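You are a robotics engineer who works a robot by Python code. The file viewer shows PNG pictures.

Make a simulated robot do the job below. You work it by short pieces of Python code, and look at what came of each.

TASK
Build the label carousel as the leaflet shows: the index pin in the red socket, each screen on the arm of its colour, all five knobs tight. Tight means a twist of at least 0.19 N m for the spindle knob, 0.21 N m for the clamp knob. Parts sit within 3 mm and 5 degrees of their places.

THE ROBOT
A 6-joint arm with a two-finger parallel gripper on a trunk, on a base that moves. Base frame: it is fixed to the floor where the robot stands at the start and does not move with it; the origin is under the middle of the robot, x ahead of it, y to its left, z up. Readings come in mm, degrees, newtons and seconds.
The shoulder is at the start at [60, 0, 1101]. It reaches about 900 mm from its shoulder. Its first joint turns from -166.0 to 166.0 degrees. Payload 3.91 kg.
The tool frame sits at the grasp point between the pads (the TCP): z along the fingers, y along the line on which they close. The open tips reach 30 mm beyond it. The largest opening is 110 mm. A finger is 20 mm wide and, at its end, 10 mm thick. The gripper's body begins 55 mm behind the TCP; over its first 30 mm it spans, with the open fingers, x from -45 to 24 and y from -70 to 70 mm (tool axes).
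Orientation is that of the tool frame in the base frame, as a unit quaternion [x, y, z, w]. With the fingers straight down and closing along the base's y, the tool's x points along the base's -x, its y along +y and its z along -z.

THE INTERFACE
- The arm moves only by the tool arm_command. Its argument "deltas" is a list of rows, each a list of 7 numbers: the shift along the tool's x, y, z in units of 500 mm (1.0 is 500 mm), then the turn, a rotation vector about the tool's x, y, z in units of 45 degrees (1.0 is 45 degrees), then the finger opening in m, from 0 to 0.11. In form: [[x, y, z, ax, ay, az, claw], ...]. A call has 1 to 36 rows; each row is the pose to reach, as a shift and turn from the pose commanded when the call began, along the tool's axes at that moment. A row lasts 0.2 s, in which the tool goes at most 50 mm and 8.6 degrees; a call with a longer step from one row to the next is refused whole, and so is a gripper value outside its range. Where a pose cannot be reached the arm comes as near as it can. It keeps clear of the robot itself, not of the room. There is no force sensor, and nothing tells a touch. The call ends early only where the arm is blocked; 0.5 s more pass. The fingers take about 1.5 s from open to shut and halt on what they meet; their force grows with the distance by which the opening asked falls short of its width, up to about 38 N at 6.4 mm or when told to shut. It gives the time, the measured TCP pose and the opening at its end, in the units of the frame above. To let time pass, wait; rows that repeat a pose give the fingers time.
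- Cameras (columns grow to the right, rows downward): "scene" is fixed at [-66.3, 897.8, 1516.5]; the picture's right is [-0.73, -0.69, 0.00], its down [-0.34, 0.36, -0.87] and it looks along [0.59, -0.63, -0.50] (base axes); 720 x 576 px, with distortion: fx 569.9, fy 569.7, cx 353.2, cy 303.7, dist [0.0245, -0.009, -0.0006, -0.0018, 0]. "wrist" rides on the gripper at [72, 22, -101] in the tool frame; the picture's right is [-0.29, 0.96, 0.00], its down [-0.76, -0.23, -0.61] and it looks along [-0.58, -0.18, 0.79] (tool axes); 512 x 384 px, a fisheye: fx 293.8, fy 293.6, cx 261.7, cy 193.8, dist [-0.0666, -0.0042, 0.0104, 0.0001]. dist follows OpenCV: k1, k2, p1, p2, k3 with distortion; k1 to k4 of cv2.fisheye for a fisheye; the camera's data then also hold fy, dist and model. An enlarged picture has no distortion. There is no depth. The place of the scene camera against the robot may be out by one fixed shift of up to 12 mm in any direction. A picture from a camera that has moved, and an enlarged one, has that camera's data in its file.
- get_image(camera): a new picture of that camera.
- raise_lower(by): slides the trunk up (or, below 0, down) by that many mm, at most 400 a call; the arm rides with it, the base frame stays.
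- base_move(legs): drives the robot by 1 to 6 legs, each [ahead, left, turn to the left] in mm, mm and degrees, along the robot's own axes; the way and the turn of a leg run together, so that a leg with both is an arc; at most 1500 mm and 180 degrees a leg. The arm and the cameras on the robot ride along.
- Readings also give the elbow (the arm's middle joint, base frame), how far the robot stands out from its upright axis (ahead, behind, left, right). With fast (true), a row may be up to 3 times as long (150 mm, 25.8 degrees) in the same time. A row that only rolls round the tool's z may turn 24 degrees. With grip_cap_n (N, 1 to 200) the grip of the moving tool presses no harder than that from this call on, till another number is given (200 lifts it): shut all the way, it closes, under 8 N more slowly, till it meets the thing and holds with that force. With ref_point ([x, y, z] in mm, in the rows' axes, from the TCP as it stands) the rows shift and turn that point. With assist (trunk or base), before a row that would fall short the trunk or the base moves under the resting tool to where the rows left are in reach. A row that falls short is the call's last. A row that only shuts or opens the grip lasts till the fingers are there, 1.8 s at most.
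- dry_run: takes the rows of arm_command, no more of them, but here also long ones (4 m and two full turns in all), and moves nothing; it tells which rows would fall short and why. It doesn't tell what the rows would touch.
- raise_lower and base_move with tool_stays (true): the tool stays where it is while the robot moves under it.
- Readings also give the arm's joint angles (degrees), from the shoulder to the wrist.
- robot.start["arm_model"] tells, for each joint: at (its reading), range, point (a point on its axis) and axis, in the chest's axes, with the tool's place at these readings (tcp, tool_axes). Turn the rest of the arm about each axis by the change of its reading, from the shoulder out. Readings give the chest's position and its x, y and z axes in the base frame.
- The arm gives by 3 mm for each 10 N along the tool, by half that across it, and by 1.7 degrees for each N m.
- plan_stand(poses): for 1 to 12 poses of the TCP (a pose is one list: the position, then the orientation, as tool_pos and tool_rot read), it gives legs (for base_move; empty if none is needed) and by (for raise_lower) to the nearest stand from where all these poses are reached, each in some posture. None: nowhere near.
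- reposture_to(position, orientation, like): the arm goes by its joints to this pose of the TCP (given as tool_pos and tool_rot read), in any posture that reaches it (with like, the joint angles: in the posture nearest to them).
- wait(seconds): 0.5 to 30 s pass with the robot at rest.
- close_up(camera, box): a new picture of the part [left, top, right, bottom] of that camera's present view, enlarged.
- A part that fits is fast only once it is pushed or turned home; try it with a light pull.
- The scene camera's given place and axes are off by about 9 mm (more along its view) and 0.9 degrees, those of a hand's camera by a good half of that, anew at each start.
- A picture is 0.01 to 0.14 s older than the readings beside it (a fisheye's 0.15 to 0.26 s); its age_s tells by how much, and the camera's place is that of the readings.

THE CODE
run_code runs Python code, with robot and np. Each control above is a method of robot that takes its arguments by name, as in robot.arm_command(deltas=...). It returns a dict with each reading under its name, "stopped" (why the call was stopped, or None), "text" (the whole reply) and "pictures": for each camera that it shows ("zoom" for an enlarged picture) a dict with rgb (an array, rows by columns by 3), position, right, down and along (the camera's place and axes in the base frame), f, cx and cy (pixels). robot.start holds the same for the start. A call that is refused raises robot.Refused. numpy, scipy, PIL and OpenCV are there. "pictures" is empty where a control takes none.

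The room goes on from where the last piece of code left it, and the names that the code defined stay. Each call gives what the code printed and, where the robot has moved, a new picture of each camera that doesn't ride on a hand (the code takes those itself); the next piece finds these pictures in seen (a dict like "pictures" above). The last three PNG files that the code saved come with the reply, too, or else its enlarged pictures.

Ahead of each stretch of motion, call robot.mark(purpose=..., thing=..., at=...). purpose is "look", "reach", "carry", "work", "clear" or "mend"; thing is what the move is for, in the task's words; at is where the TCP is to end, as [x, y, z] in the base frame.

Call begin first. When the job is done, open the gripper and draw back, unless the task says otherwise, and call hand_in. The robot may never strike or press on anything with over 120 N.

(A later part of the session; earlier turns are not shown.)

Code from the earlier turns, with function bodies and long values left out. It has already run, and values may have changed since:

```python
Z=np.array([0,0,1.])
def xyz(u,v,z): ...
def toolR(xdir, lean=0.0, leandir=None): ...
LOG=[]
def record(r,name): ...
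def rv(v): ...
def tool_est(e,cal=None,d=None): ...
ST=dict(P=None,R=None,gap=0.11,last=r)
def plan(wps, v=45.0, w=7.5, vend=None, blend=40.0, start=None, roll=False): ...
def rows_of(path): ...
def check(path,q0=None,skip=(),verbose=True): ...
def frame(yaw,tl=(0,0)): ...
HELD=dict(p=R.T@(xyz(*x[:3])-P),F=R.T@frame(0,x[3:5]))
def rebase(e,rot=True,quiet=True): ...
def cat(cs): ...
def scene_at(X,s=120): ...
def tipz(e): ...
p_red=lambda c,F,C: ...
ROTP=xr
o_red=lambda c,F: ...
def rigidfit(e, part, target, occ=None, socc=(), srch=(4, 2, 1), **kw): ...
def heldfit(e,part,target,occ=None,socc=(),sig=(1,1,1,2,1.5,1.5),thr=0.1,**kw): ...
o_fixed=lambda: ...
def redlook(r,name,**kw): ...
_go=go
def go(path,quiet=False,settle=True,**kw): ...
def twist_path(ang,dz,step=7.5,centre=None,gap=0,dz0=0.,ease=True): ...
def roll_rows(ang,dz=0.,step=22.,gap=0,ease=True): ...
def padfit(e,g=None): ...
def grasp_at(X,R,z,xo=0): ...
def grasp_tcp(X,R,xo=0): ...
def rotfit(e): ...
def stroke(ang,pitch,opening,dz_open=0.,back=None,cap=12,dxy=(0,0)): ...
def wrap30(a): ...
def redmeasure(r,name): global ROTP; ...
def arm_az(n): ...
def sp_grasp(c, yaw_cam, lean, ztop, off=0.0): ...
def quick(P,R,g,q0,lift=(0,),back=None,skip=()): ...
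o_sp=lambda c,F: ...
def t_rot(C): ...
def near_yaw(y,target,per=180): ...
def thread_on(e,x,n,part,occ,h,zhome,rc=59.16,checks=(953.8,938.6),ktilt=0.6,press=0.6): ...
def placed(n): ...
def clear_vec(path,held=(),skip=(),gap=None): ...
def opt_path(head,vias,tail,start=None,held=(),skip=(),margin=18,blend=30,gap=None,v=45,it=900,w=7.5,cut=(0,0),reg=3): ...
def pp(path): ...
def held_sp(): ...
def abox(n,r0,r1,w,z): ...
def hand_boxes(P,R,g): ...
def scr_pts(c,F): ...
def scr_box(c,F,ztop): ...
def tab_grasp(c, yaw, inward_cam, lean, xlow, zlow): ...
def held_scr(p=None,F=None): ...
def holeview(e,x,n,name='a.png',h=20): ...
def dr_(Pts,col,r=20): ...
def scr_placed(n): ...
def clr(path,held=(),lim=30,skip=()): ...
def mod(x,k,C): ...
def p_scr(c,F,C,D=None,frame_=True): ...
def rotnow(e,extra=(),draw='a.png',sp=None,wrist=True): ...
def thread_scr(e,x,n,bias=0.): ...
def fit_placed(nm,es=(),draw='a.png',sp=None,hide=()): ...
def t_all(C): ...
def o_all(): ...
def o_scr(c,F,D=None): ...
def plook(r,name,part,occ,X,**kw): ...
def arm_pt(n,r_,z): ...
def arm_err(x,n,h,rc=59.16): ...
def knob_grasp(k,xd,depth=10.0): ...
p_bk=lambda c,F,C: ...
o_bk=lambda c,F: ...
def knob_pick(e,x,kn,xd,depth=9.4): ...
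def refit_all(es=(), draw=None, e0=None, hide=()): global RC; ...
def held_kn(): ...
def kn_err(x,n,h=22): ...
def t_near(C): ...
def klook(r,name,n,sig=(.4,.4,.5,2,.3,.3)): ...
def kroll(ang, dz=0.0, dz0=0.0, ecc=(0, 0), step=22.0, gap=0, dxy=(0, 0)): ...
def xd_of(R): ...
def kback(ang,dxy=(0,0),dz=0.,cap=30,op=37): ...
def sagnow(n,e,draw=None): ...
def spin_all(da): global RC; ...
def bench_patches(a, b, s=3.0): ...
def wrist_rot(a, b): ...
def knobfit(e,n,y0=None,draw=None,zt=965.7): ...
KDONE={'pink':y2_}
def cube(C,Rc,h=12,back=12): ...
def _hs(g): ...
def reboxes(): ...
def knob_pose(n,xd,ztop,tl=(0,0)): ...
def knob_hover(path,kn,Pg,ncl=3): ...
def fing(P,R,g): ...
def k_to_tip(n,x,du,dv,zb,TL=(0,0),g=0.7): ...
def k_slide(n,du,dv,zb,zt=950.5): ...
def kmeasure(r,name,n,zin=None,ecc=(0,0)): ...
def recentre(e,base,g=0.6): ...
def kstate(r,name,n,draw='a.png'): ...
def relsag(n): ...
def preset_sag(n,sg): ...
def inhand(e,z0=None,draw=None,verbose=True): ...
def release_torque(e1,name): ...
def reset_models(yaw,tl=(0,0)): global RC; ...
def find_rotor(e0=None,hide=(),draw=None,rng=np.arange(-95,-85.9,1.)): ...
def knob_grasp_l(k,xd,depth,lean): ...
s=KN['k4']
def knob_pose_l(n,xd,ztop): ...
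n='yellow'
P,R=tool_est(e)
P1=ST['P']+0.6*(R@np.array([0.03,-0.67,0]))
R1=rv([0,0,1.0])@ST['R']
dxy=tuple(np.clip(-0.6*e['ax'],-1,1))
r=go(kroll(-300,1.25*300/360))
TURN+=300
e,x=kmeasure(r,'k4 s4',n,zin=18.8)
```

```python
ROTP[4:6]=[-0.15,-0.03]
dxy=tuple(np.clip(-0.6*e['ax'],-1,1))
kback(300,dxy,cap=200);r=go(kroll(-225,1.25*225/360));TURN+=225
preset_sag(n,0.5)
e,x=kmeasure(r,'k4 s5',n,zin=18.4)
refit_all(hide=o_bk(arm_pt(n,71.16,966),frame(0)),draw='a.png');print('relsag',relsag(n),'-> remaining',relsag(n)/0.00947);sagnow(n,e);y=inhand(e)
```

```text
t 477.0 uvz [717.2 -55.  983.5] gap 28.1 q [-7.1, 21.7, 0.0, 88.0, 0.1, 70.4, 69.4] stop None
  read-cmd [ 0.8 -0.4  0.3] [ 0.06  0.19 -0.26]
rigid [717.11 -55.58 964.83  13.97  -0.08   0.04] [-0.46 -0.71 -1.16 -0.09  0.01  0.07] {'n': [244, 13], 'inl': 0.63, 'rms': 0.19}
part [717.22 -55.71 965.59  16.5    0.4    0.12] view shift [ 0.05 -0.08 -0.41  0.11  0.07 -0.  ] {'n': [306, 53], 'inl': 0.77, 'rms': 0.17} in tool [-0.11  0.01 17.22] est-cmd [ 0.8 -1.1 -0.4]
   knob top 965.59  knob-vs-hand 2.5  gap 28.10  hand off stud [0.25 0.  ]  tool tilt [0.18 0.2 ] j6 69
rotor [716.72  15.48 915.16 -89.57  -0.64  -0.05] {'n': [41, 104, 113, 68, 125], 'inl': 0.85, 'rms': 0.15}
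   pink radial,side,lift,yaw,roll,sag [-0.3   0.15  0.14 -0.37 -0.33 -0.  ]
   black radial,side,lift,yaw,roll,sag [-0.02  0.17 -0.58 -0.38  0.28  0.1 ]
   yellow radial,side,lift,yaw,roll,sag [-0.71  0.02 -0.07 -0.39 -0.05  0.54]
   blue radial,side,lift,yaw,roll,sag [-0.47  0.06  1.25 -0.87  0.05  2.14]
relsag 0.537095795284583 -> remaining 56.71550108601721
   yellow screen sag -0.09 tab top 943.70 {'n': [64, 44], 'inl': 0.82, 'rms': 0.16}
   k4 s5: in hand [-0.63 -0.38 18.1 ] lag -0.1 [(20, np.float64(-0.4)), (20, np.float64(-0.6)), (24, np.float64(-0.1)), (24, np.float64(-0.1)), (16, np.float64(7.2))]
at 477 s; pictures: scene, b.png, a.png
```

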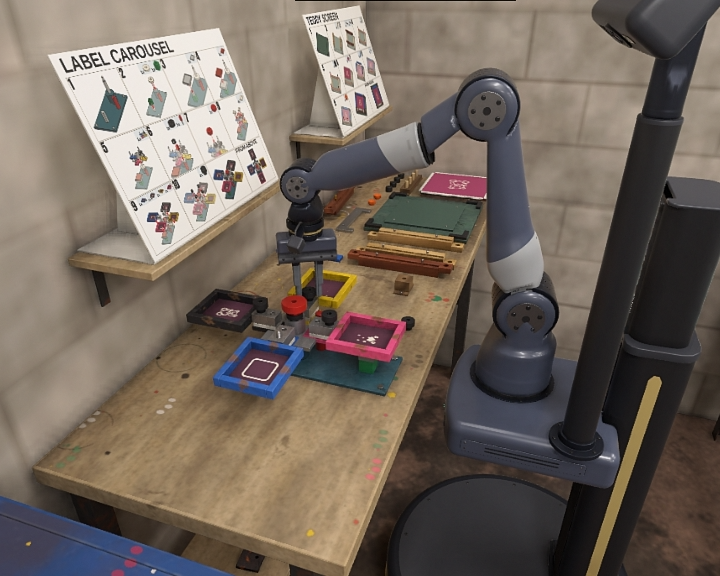

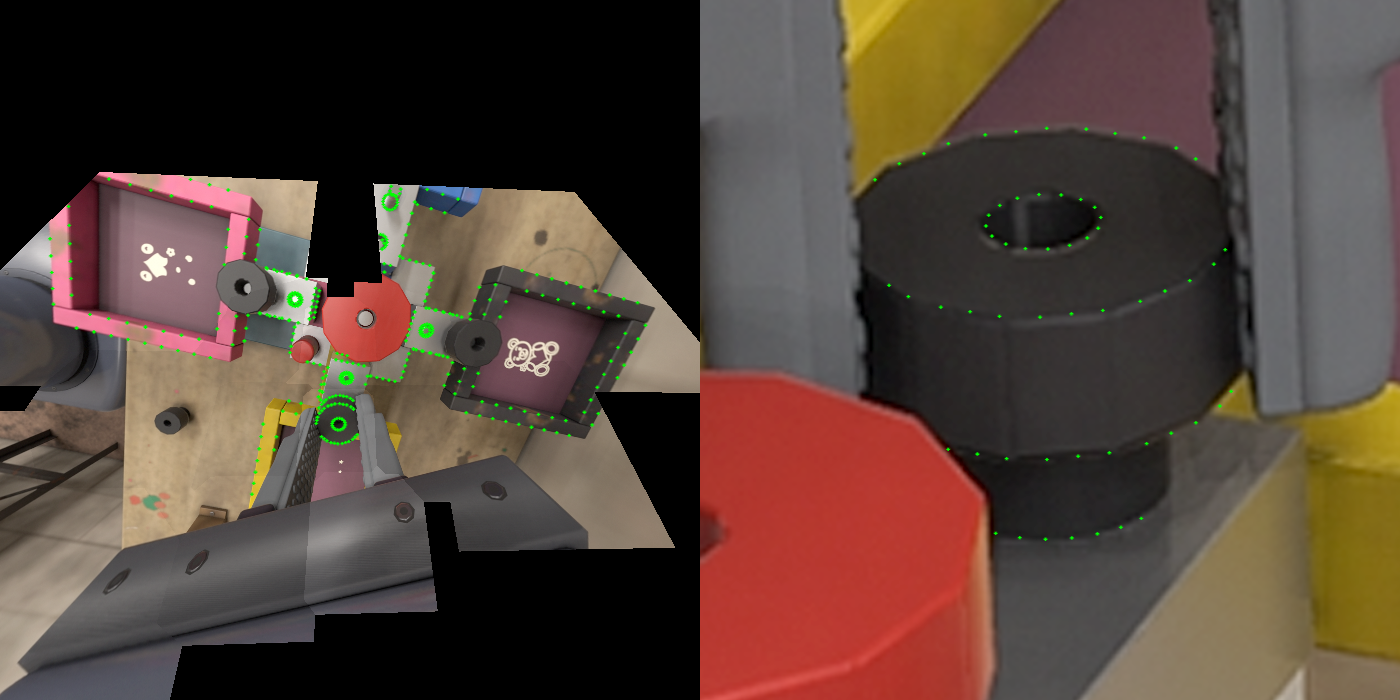

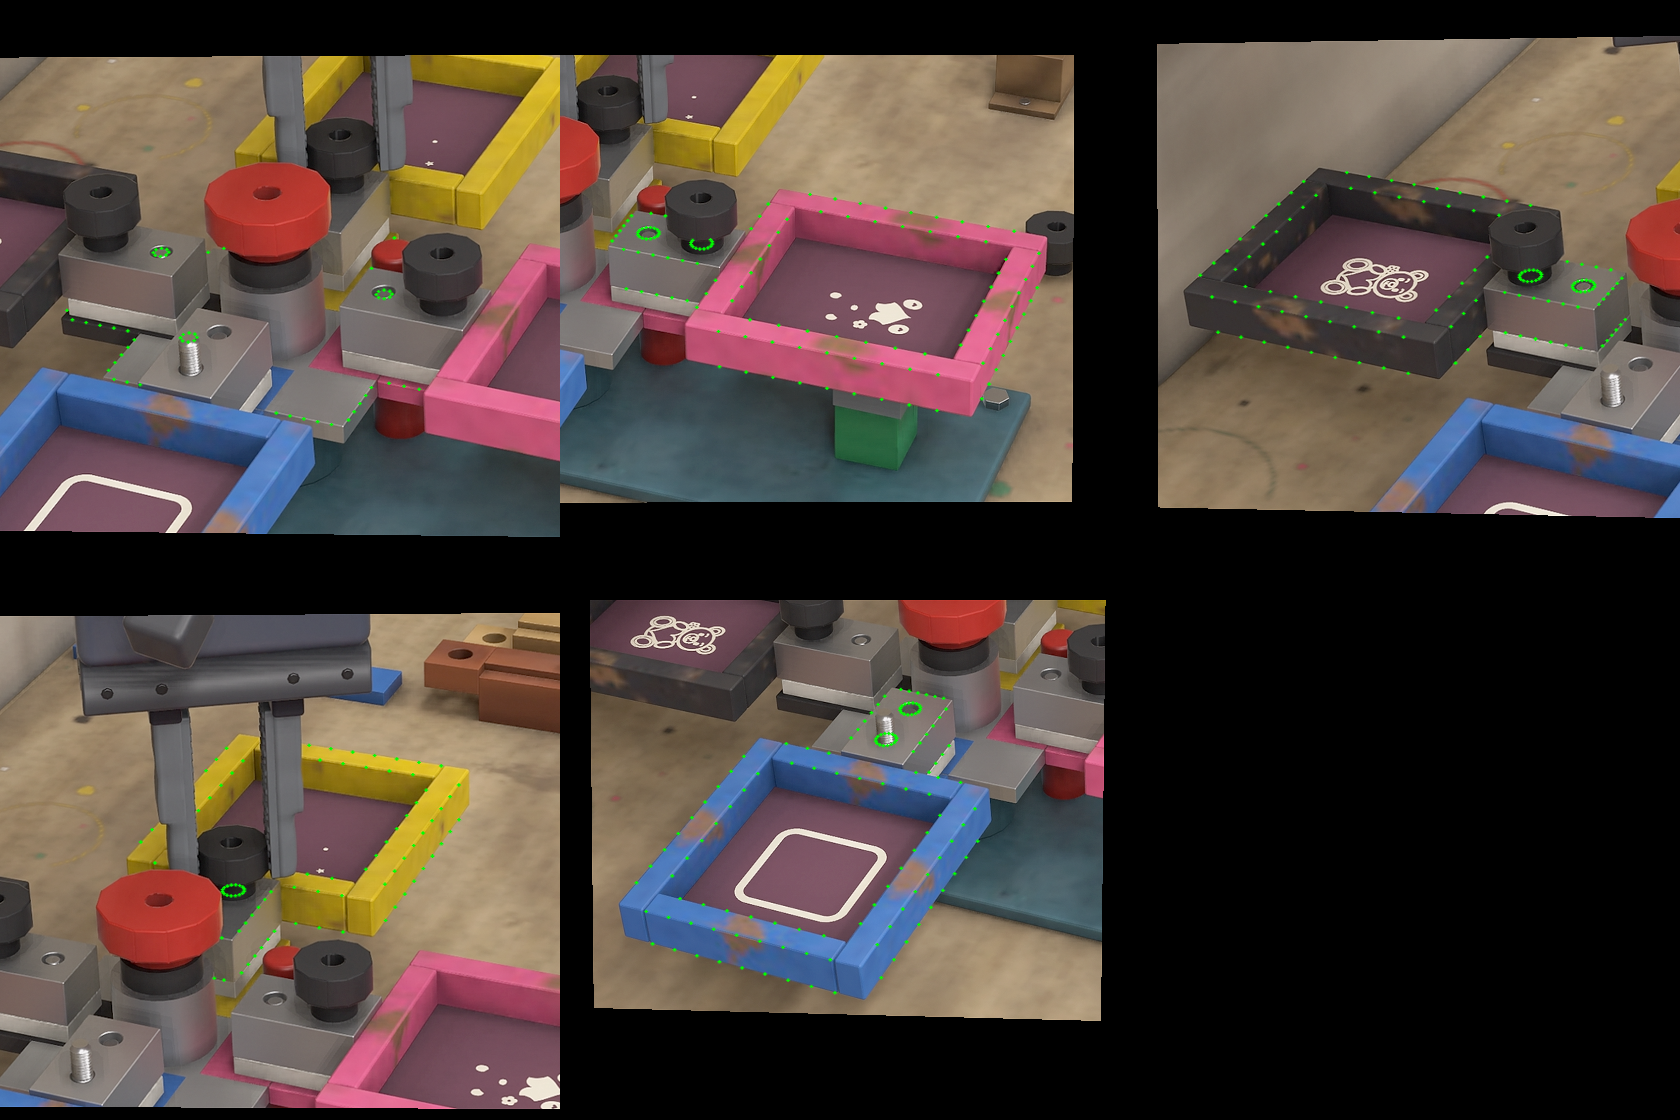

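```python
e5=e
r=go(kroll(-55,1.25*55/360+0.2,step=9));TURN+=55
preset_sag(n,0.)
e=record(r,'k4 s6');e['sp']=scene_at(arm_pt(n,71.16,960))
kb=o_bk(arm_pt(n,71.16,966),frame(0))
find_rotor(e,hide=kb,draw='a.png');print('relsag',relsag(n));y=inhand(e,18.1,draw='b.png');print(TURN,r['finger_gap'])
```

```text
t 479.1 uvz [714.2 -55.5 983.4] gap 26.9 q [-7.3, 21.9, 0.0, 87.9, -0.1, 70.7, 123.9] stop None
  read-cmd [-2.2 -0.8  0.6] [-0.26  0.46  0.55]
[(125, -95), (172, -94), (269, -93), (330, -92), (291, -91), (181, -90), (113, -89), (102, -88), (104, -87), (102, -86)]
rotor [716.7   15.65 915.27 -91.93  -0.19   0.14] {'n': [41, 108, 106, 57, 121], 'inl': 0.86, 'rms': 0.16}
   pink radial,side,lift,yaw,roll,sag [-0.21  0.02  0.13 -0.43 -0.26 -0.06]
   black radial,side,lift,yaw,roll,sag [ 0.04  0.08 -0.5  -0.27  0.21  0.01]
   yellow radial,side,lift,yaw,roll,sag [-0.77  0.05  0.15 -0.28  0.08  0.5 ]
   blue radial,side,lift,yaw,roll,sag [-0.53  0.01  1.21 -0.79 -0.11  2.27]
relsag 0.4982799455045272
   k4 s6: in hand [-1.85 -0.35 18.45] lag 7.4 [(13, np.float64(13.0)), (22, np.float64(2.0)), (24, np.float64(7.4)), (24, np.float64(7.3)), (20, np.float64(9.4))]
1480 26.9
at 479 s; pictures: scene, a.png, b.png
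```

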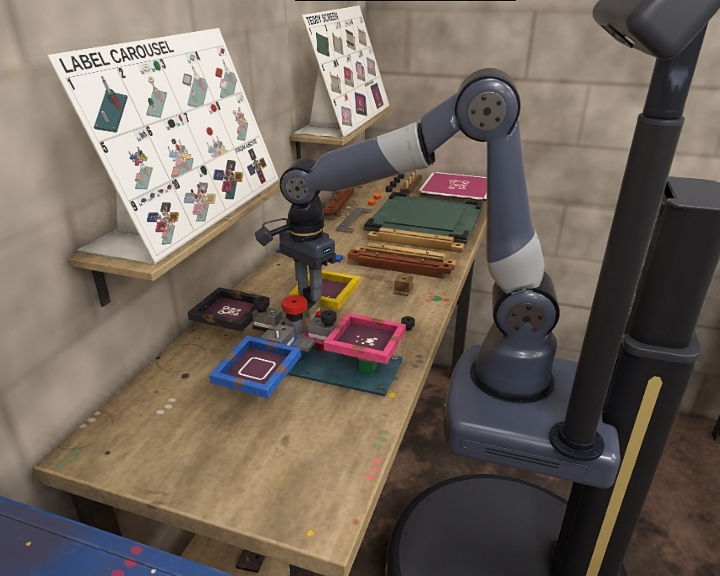

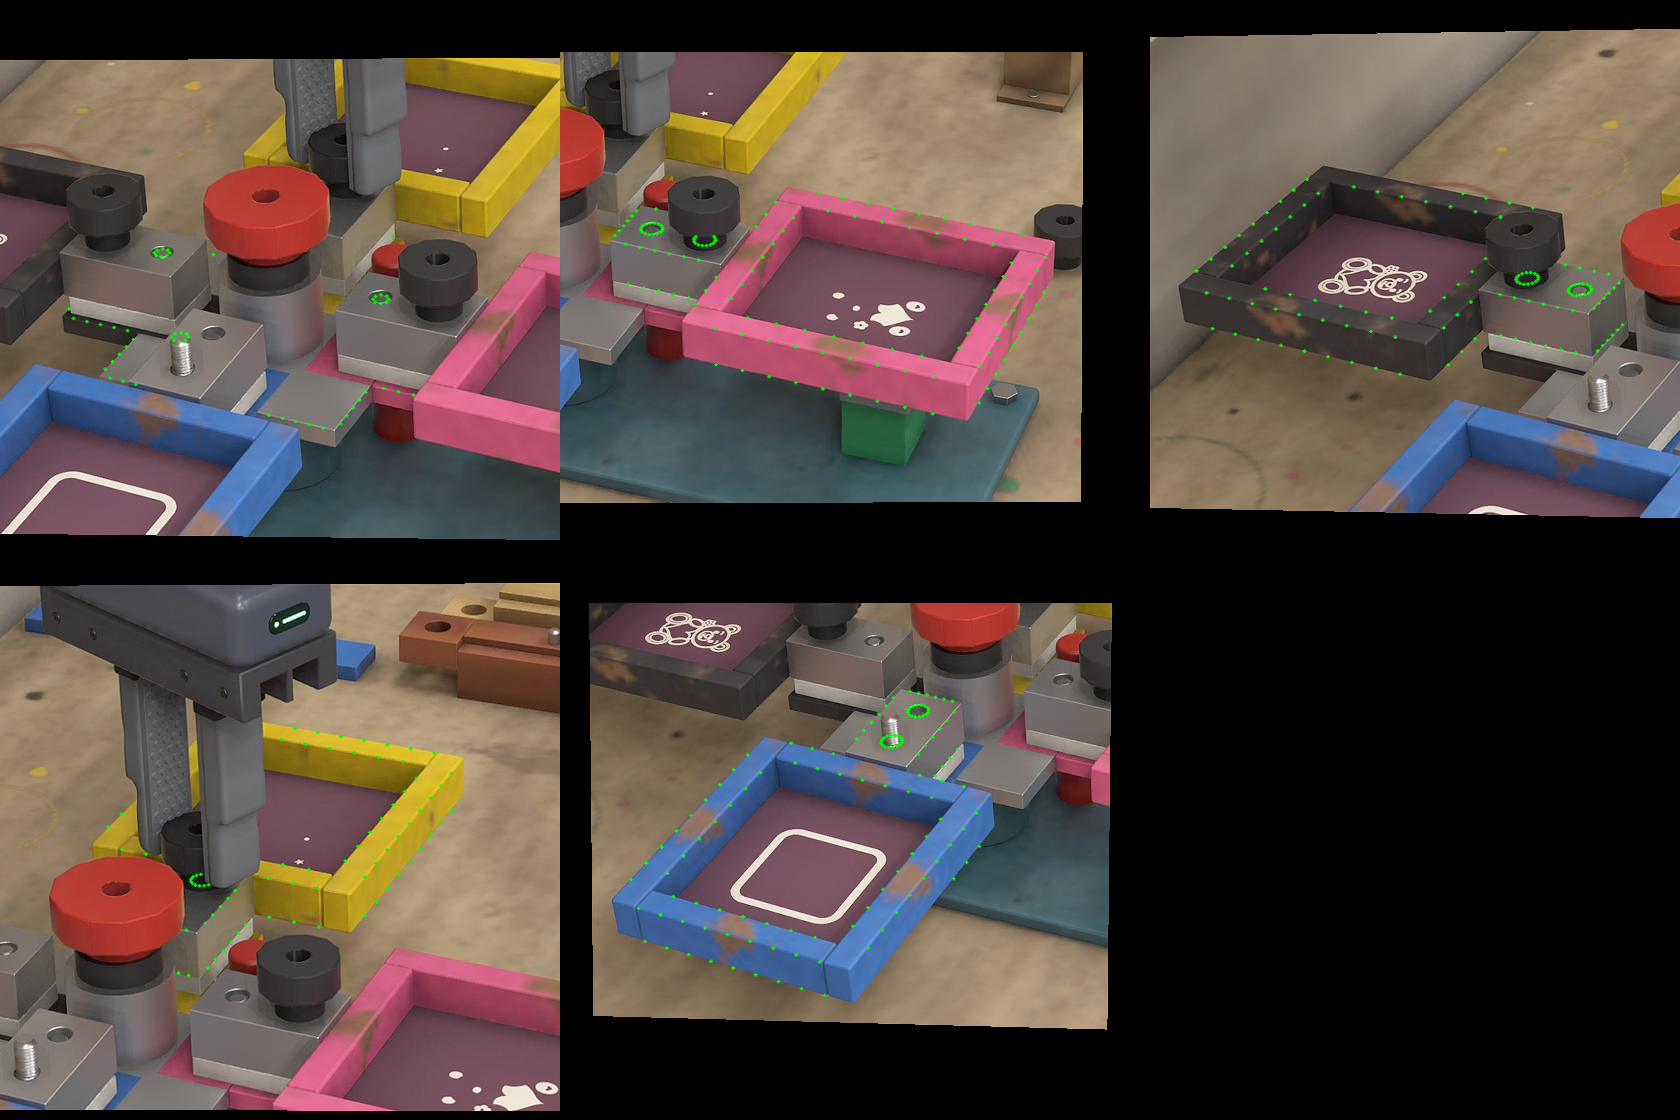

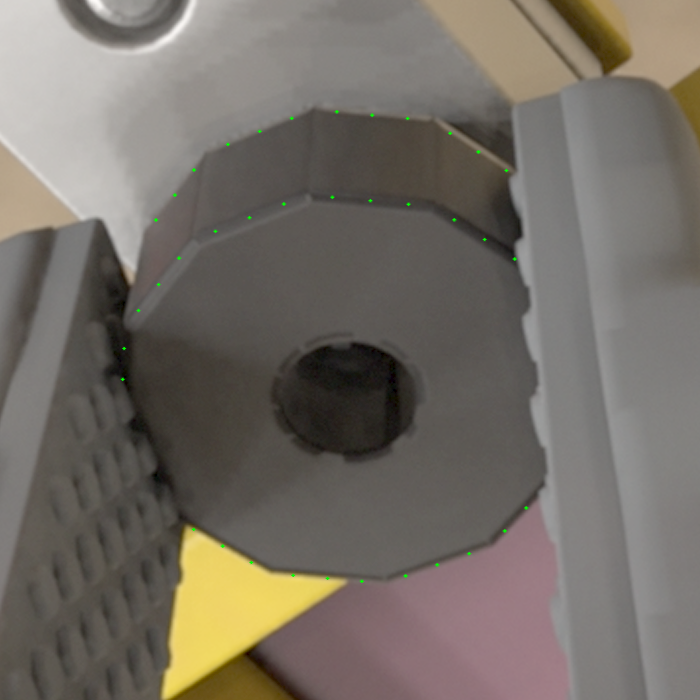

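```python
e6=e;kb=o_bk(arm_pt(n,71.16,966),frame(0))
print(rigidfit(e6,None,t_near,socc=o_all()+kb,thr=.08))
import copy
def true_turn(a,b):
    b2=dict(b);b2['d']=b['d'].copy();return wrist_rot(a,b2)
print('s5->s6',true_turn(e5,e6),'(cmd -55)')
s=[a for a in LOG if a['name'] in('k4 s1','k4 s2','k4 s3','k4 s4')]
for a in s: print(a['name'],true_turn(a,e6),'(cmd +20)')
print('s4->s5',true_turn(s[-1],e5),'(cmd +75)')
```

```text
(array([ 1.4 ,  0.99, -0.15, -0.07, -0.01,  0.07]), {'n': [258, 0], 'inl': 0.76, 'rms': 0.18})
Traceback (most recent call last):
  File "code223", line 6, in <module>
    print('s5->s6',true_turn(e5,e6),'(cmd -55)')
                   ~~~~~~~~~^^^^^^^
  File "code223", line 5, in true_turn
    b2=dict(b);b2['d']=b['d'].copy();return wrist_rot(a,b2)
                                            ~~~~~~~~~^^^^^^
  File "code179", line 25, in wrist_rot
    sol=least_squares(f,np.zeros(6),loss='cauchy');b['d']=b.get('d',np.zeros(6))+sol.x
  File "code179", line 23, in f
    Q=rv(x[3:]);Cn=P+x[:3]+Q@(C-P);d=(Xb-C)@Q.T;Y=Cn+d*((ZT-Cn[2])/d[:,2])[:,None];w=150/np.linalg.norm(Xa-C,axis=1)[:,None]
                                      ~~^~
ValueError: operands could not be broadcast together with shapes (0,) (3,)
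at 479 s; pictures: none, as the robot has not moved
```

```python
s=[a for a in LOG if a['name'] in('k4 s1','k4 s2','k4 s3','k4 s4')]
for a in s:
    try: print(a['name'],true_turn(a,e6),'(cmd +20)')
    except Exception as ex: print(ex)
for a in s+[e5,e6]: print(a['name'],'true xdir %.2f'%xd_of(tool_est(a)[1]),'read %.2f'%xd_of(a['R']),a['r']['joint angles'])
print(xd_of(ST['R']))
```

```text
hand moved [-0.92  1.28 -5.48] turn [ 0.02  0.58 21.16] n 102 med res mm 0.03
k4 s1 21.156832202761017 (cmd +20)
   hand moved [-1.1   0.9  -4.35] turn [ 0.05  0.3  20.55] n 103 med res mm 0.03
k4 s2 20.55019627729519 (cmd +20)
   hand moved [-0.98  1.29 -4.61] turn [-0.07  0.25 20.82] n 104 med res mm 0.02
k4 s3 20.81690866916189 (cmd +20)
   hand moved [-1.58  0.6  -2.3 ] turn [-0.04  0.46 20.43] n 103 med res mm 0.03
k4 s4 20.433330094784967 (cmd +20)
k4 s1 true xdir 43.83 read 43.90 [-7.1, 21.4, 0.0, 87.5, -0.3, 71.3, 144.6]
k4 s2 true xdir 44.61 read 44.06 [-7.2, 21.3, 0.0, 87.8, -0.3, 70.9, 144.7]
k4 s3 true xdir 44.10 read 44.06 [-7.0, 21.3, 0.0, 87.8, 0.0, 71.0, 144.4]
k4 s4 true xdir 44.35 read 44.06 [-7.3, 21.5, 0.0, 87.9, -0.3, 70.5, 144.6]
k4 s5 true xdir 118.97 read 118.98 [-7.1, 21.7, 0.0, 88.0, 0.1, 70.4, 69.4]
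k4 s6 true xdir 64.77 read 64.79 [-7.3, 21.9, 0.0, 87.9, -0.1, 70.7, 123.9]
64.24383879679421
at 479 s; pictures: none, as the robot has not moved
```

```python
_go(kroll(3.2,0,0,step=1.6),quiet=True)
r=_go([(ST['P'],ST['R'],38)])
e=record(r,'k4 released');e['sp']=scene_at(arm_pt(n,71.16,960))
KDONE[n]=None
find_rotor(e,draw='a.png');y=knobfit(e,n,draw='b.png')
print('e6->released',true_turn(e6,e),'(cmd +3.2)')
```

```text
t 480.5 uvz [716.5 -54.4 982.9] gap 38.0 q [-7.3, 21.8, 0.0, 87.9, -0.1, 70.5, 121.6] stop None
  read-cmd [0.1 0.3 0.1] [-0.19  0.2  -0.38]
[(98, -95), (126, -94), (132, -93), (156, -92), (236, -91), (331, -90), (304, -89), (209, -88), (125, -87), (117, -86)]
rotor [716.71  15.6  915.3  -89.49  -0.28   0.01] {'n': [40, 101, 112, 54, 124], 'inl': 0.85, 'rms': 0.16}
   pink radial,side,lift,yaw,roll,sag [-0.3  -0.01  0.   -0.44 -0.27  0.1 ]
   black radial,side,lift,yaw,roll,sag [-0.02  0.07 -0.48 -0.41  0.22 -0.02]
   yellow radial,side,lift,yaw,roll,sag [-0.51  0.1  -0.28 -0.47  0.12  0.42]
   blue radial,side,lift,yaw,roll,sag [-0.5  -0.01  1.13 -0.94 -0.11  2.27]
   knob [717.23 -55.69 965.31 -31.41   0.05  -0.03] in tool [-1.04  0.36 17.67] vs hand 6.7 vs rotor -1.9 {'n': [283, 0], 'inl': 0.8, 'rms': 0.17}
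   hand moved [2.   0.08 0.3 ] turn [ 0.12 -0.19  2.07] n 121 med res mm 0.02
e6->released 2.072470461871431 (cmd +3.2)
at 481 s; pictures: scene, a.png, b.png
```

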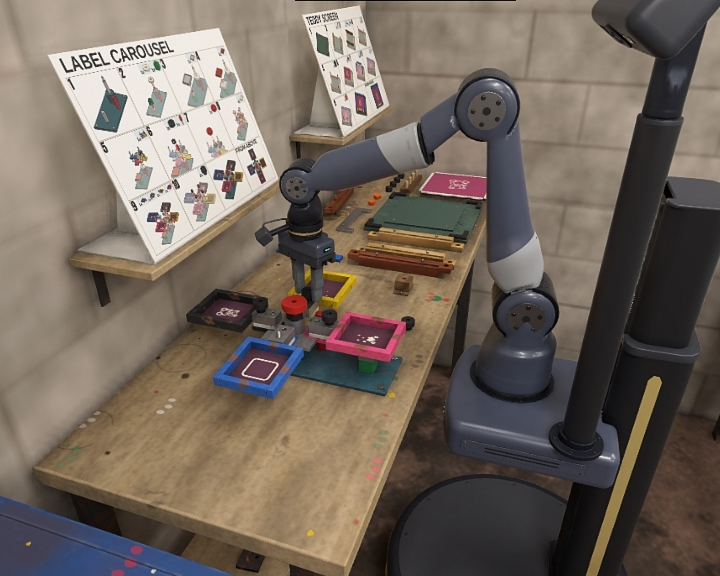

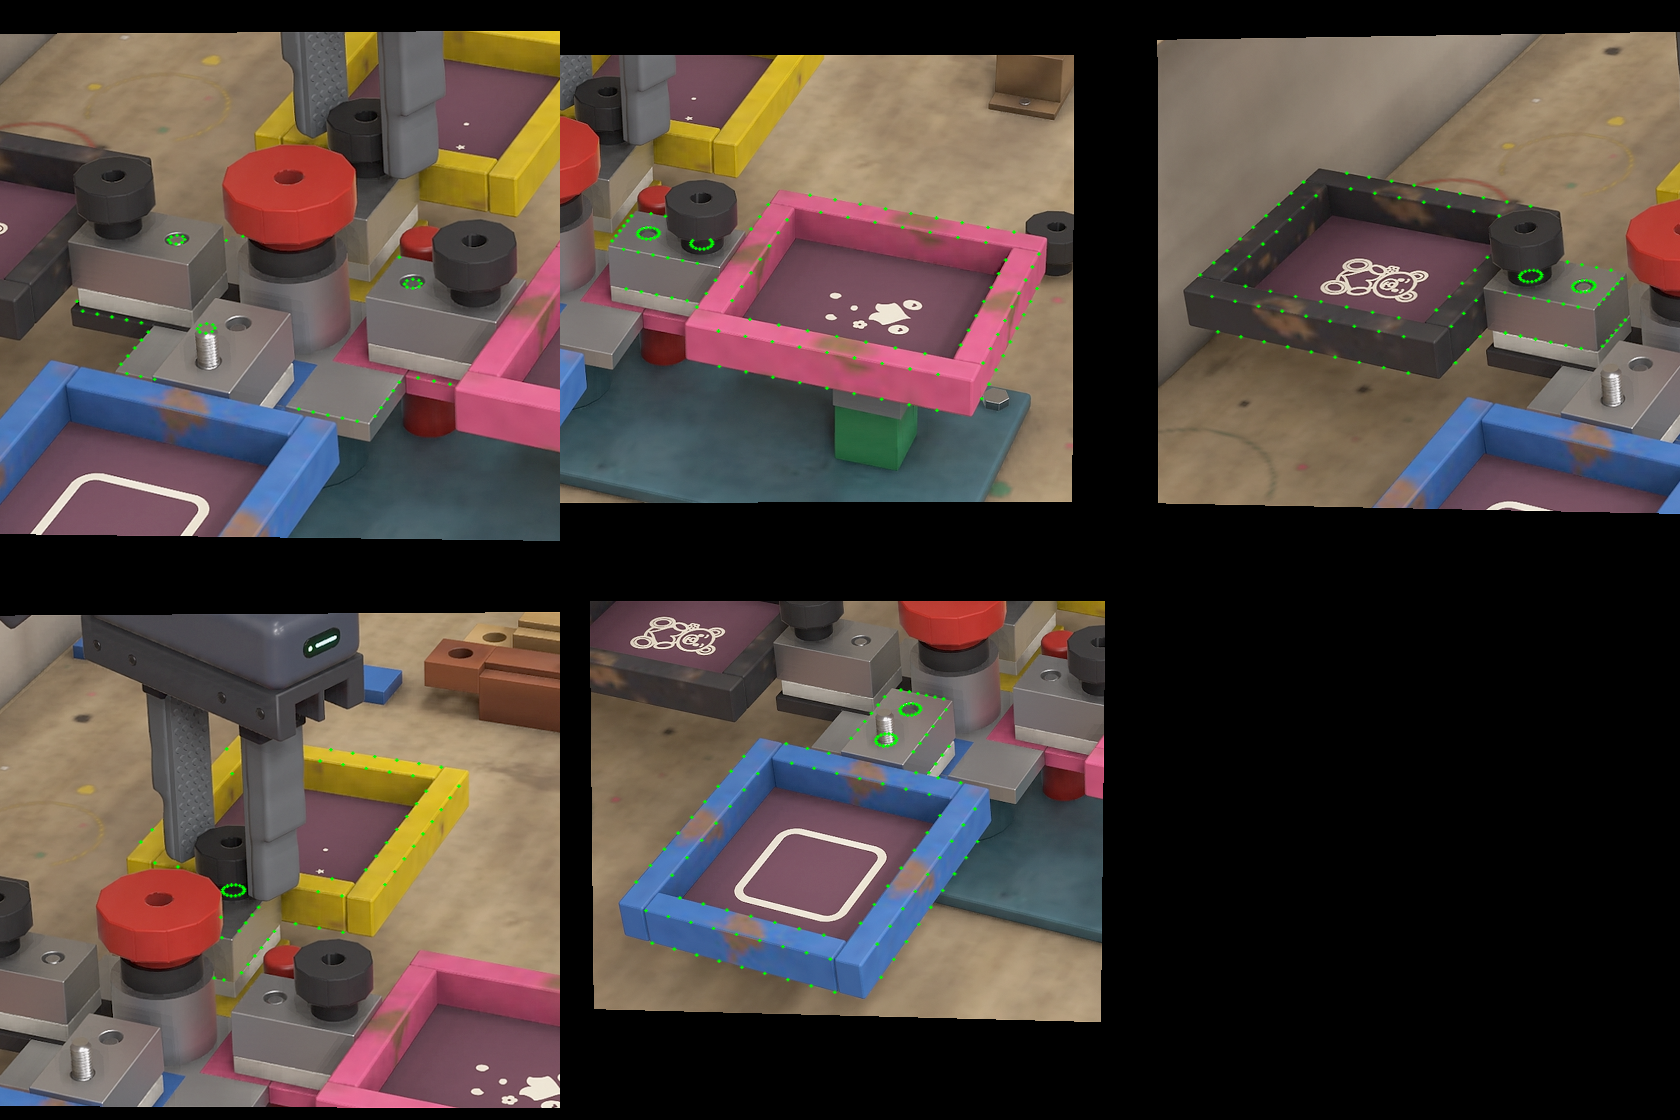

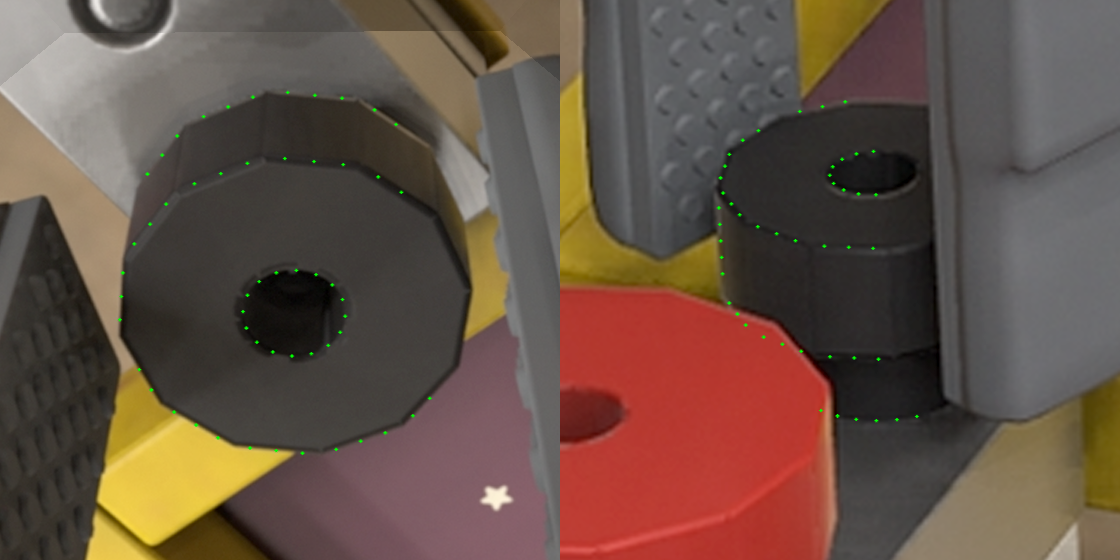

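```python
rebase(e);reboxes()
kn='k2';Pg,Rg,xd=knob_grasp(kn,196,12);Pp=Pg+24*Z;P0=ST['P'];R0c=ST['R']
path=plan([(P0+26*Z,None,42,15),(xyz(625,-125,995),toolR(135),44),(Pp+xyz(8,2,22),toolR(xd-10),44),(Pp,Rg,44,15)],blend=20,w=7.8)
pp(path);c=check(path,skip=('stud yellow',));clr(path,lim=35);print(robot.dry_run(deltas=rows_of(path))['text'])
# look ahead: the carry to the blue stud
Rh=toolR(xd+150);Ph=arm_pt('blue',71.16,957.6+26+18)
p2=plan([(Pg+40*Z,toolR(xd+12),28),(xyz(580,-95,1010),toolR(xd+60),28),(xyz(670,45,1030),toolR(xd+115),28),(Ph+xyz(-6,-3,12),Rh,28),(Ph,Rh,28,10)],blend=25,start=(Pg,Rg,28),w=7.8)
pp(p2);check(p2,q0=c['q']);clr(p2,[((0,0,24),15,'held'),((0,0,33),9,'held')],lim=35)
```

```text
717 -54 987 x66 | 717 -54 1000 x67 | 712 -58 1007 x70 | 703 -65 1006 x77 | 693 -73 1005 x84 | 683 -80 1003 x92 | 672 -88 1002 x99 | 662 -96 1000 x107 | 652 -103 999 x114 | 642 -111 997 x122 | 632 -119 995 x129 | 621 -125 991 x136 | 609 -130 983 x144 | 598 -135 975 x151 | 586 -140 966 x159 | 574 -144 957 x166 | 562 -149 948 x174 | 550 -153 940 x181 | 541 -156 929 x188 | 537 -158 917 x194 | 535 -158 913 x195
21 rows; bad 0 q end [ 12.   2. 125.   0.  52. -27.] j5 min 52.0 j6 -27.0 122.0 dq [1. 2. 3. 0. 3. 9.] {'shelf': (36.2, 'cam', 1), 'leaflet': (42.6, 'cam', 1), 'knob': (23.1, 'finger', 0), 'pin': (20.6, 'finger', 0), 'stud pink': (46.0, 'finger', 0), 'sq': (41.4, 'finger', 0), 'armU': (54.3, 'finger', 0), 'armV': (41.1, 'finger', 0), 'in yellow': (20.4, 'finger', 0), 'sp yellow': (33.9, 'finger', 0), 'in pink': (54.3, 'finger', 0), 'sp pink': (52.7, 'finger', 0), 'tab pink': (40.9, 'finger', 0), 'frame pink': (51.8, 'finger', 5), 'tab black': (58.2, 'finger', 0), 'tab yellow': (12.8, 'finger', 0), 'frame yellow': (15.7, 'finger', 0), 'lying k2': (13.9, 'finger', 20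)}
{'knob': (23, 0), 'pin': (21, 0), 'stud yellow': (0, 0), 'in yellow': (20, 0), 'sp yellow': (34, 0), 'tab yellow': (13, 0), 'frame yellow': (16, 0), 'lying k2': (14, 20)}
every row is in reach
535 -158 897 x198 | 535 -158 918 x205 | 539 -152 936 x212 | 546 -142 949 x220 | 553 -132 962 x227 | 560 -122 974 x234 | 567 -112 987 x242 | 574 -102 999 x249 | 583 -89 1008 x257 | 594 -72 1013 x264 | 606 -53 1016 x272 | 619 -34 1018 x279 | 631 -15 1021 x287 | 643 3 1024 x294 | 655 22 1026 x302 | 667 39 1028 x309 | 677 51 1027 x317 | 685 60 1023 x324 | 694 68 1020 x332 | 702 76 1016 x339 | 710 83 1011 x345 | 714 86 1004 x345 | 716 87 1001 x345
23 rows; bad 0 q end [ -25.   27.   78.   -0.   76. -140.] j5 min 49.0 j6 -140.0 -27.0 dq [3. 3. 3. 0. 5. 7.] {'frame pink': (44.6, 'finger', 10), 'lying k2': (-3.8, 'finger', 0), 'stud pink': (25.2, 'finger', 12), 'frame yellow': (57.2, 'finger', 10), 'knob': (14.1, 'finger', 18), 'pin': (54.4, 'finger', 12), 'tab pink': (46.1, 'finger', 12), 'stud yellow': (59.5, 'finger', 12), 'in pink': (50.8, 'finger', 13), 'stud blue': (17.7, 'finger', 22), 'tab blue': (26.1, 'finger', 22), 'in blue': (28.1, 'finger', 22), 'frame blue': (29.8, 'finger', 22), 'shelf': (21.8, 'cam', 22), 'leaflet': (28.1, 'cam', 22), 'sp blue': (47.6, 'finger', 22), 'sq': (55.1, 'finger', 22), 'armV': (55.1, 'finger', 22), 'tab black': (53.9, 'finger', 22)}
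{'shelf': (22, 22), 'leaflet': (28, 22), 'knob': (14, 18), 'stud blue': (2, 22), 'stud pink': (16, 13), 'in blue': (24, 22), 'frame pink': (34, 10), 'tab blue': (15, 22), 'frame blue': (21, 22), 'lying k2': (-16, 0)}
at 481 s; pictures: scene
```

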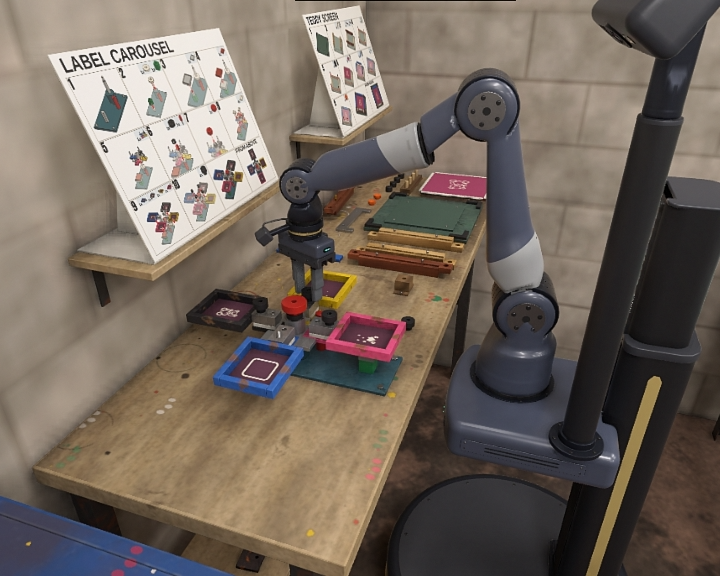

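```python
print(clear_vec(path)[0][:6,clear_vec(path)[1].index('stud yellow')].round())
robot.mark(purpose='clear',thing='black clamp knob',at=(P0+26*Z).tolist())
e,x=knob_hover(path,kn,Pg,ncl=3)
```

```text
[-0.  5. 11. 10.  9.  8.]
t 485.9 uvz [ 534.1 -158.3  912.7] gap 43.9 q [12.4, 1.8, 0.0, 125.6, 0.3, 52.3, -27.5] stop None
  read-cmd [-1.5  0.2 -0.5] [ 0.29 -0.14  0.42]
part [ 535.61 -158.6   871.18    0.34   -0.     -0.  ] view shift [ 0.84 -0.05 -1.1  -0.01  0.01 -0.  ] {'n': [61, 27], 'inl': 0.91, 'rms': 0.13} in tool [-1.22  0.37 41.33] est-cmd [-1.2 -0.8 -0.7]
at 486 s; pictures: scene, b.png, a.png
```

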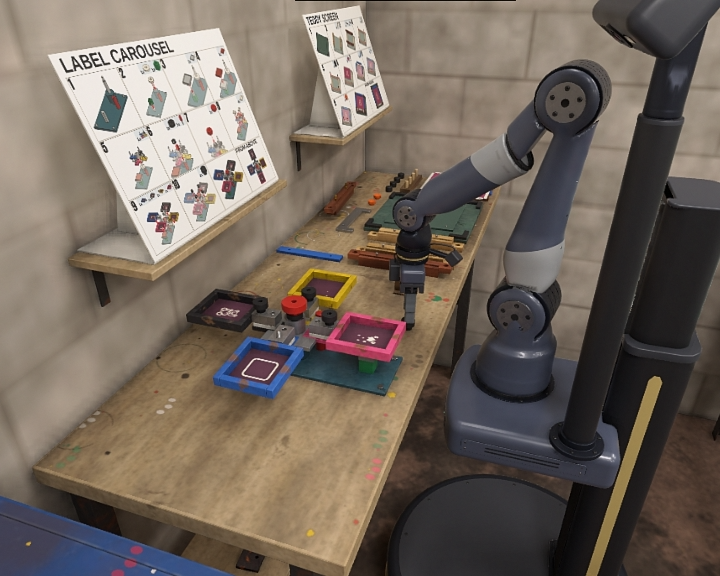

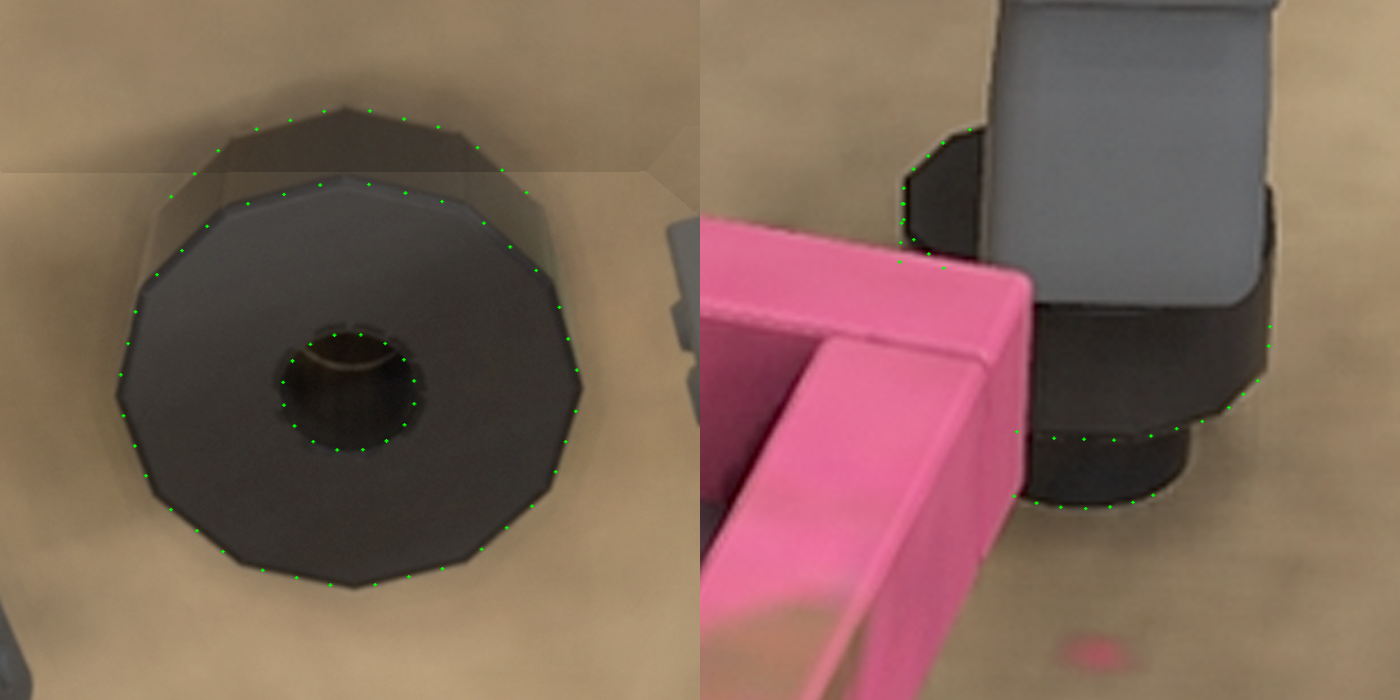

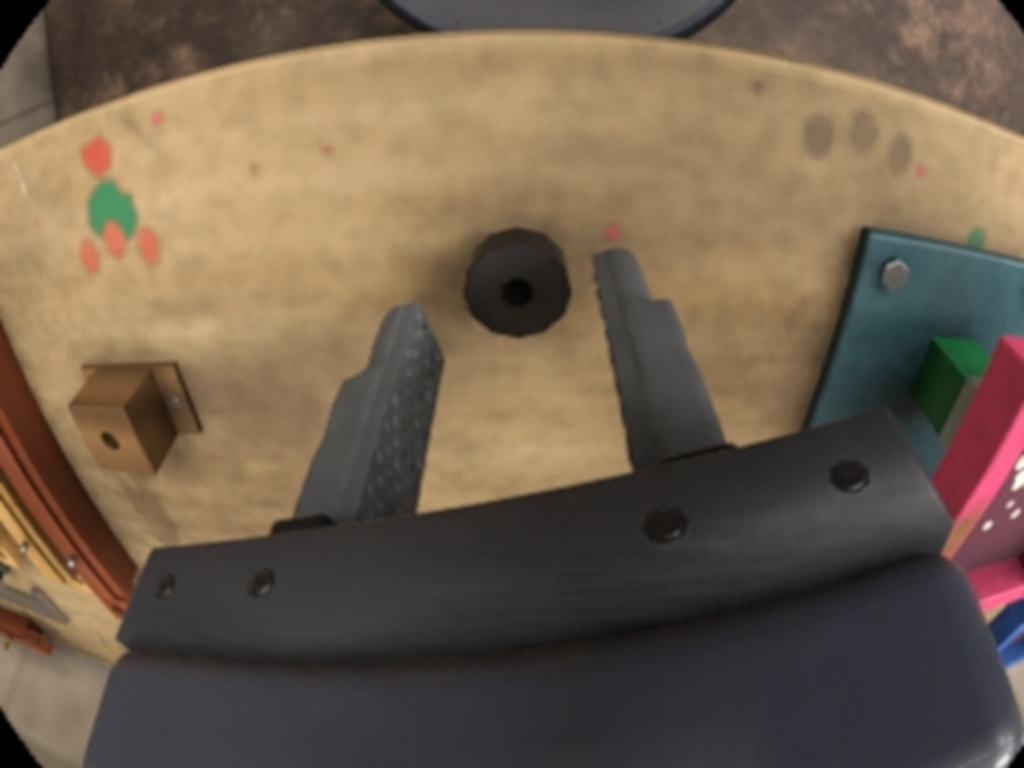

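```python
e,x=knob_pick(e,x,kn,xd,11.5);eg=e
refit_all(draw='c.png');reboxes();print(HELD)
```

```text
t 487.6 uvz [ 536.6 -158.9  889.7] gap 28.0 q [12.0, 6.0, 0.0, 127.0, -0.2, 47.2, -25.9] stop None
  read-cmd [ 1.  -0.3  0. ] [-0.22  0.29  0.09]
part [ 535.96 -159.42  871.21   -0.26   -0.02   -0.05] view shift [-0.51  0.34 -1.35 -0.01  0.01  0.  ] {'n': [45, 22], 'inl': 0.85, 'rms': 0.14} in tool [ 0.15 -0.21 19.11] est-cmd [ 0.6 -0.6  0.6]
rotor [716.74  15.57 915.28 -89.53  -0.43  -0.09] {'n': [39, 108, 113, 83, 125], 'inl': 0.87, 'rms': 0.15}
   pink radial,side,lift,yaw,roll,sag [-0.28  0.02  0.1  -0.37 -0.42 -0.  ]
   black radial,side,lift,yaw,roll,sag [ 0.01  0.08 -0.65 -0.37  0.36  0.06]
   yellow radial,side,lift,yaw,roll,sag [-0.63  0.15 -0.5  -0.4  -0.03  0.52]
   blue radial,side,lift,yaw,roll,sag [-0.6  -0.01  1.21 -0.9  -0.02  2.13]
{'p': array([ 0.15, -0.21, 19.11]), 'F': array([[-0.96, -0.27,  0.01],
       [-0.27,  0.96,  0.  ],
       [-0.01, -0.  , -1.  ]])}
at 488 s; pictures: scene, b.png, a.png, c.png
```

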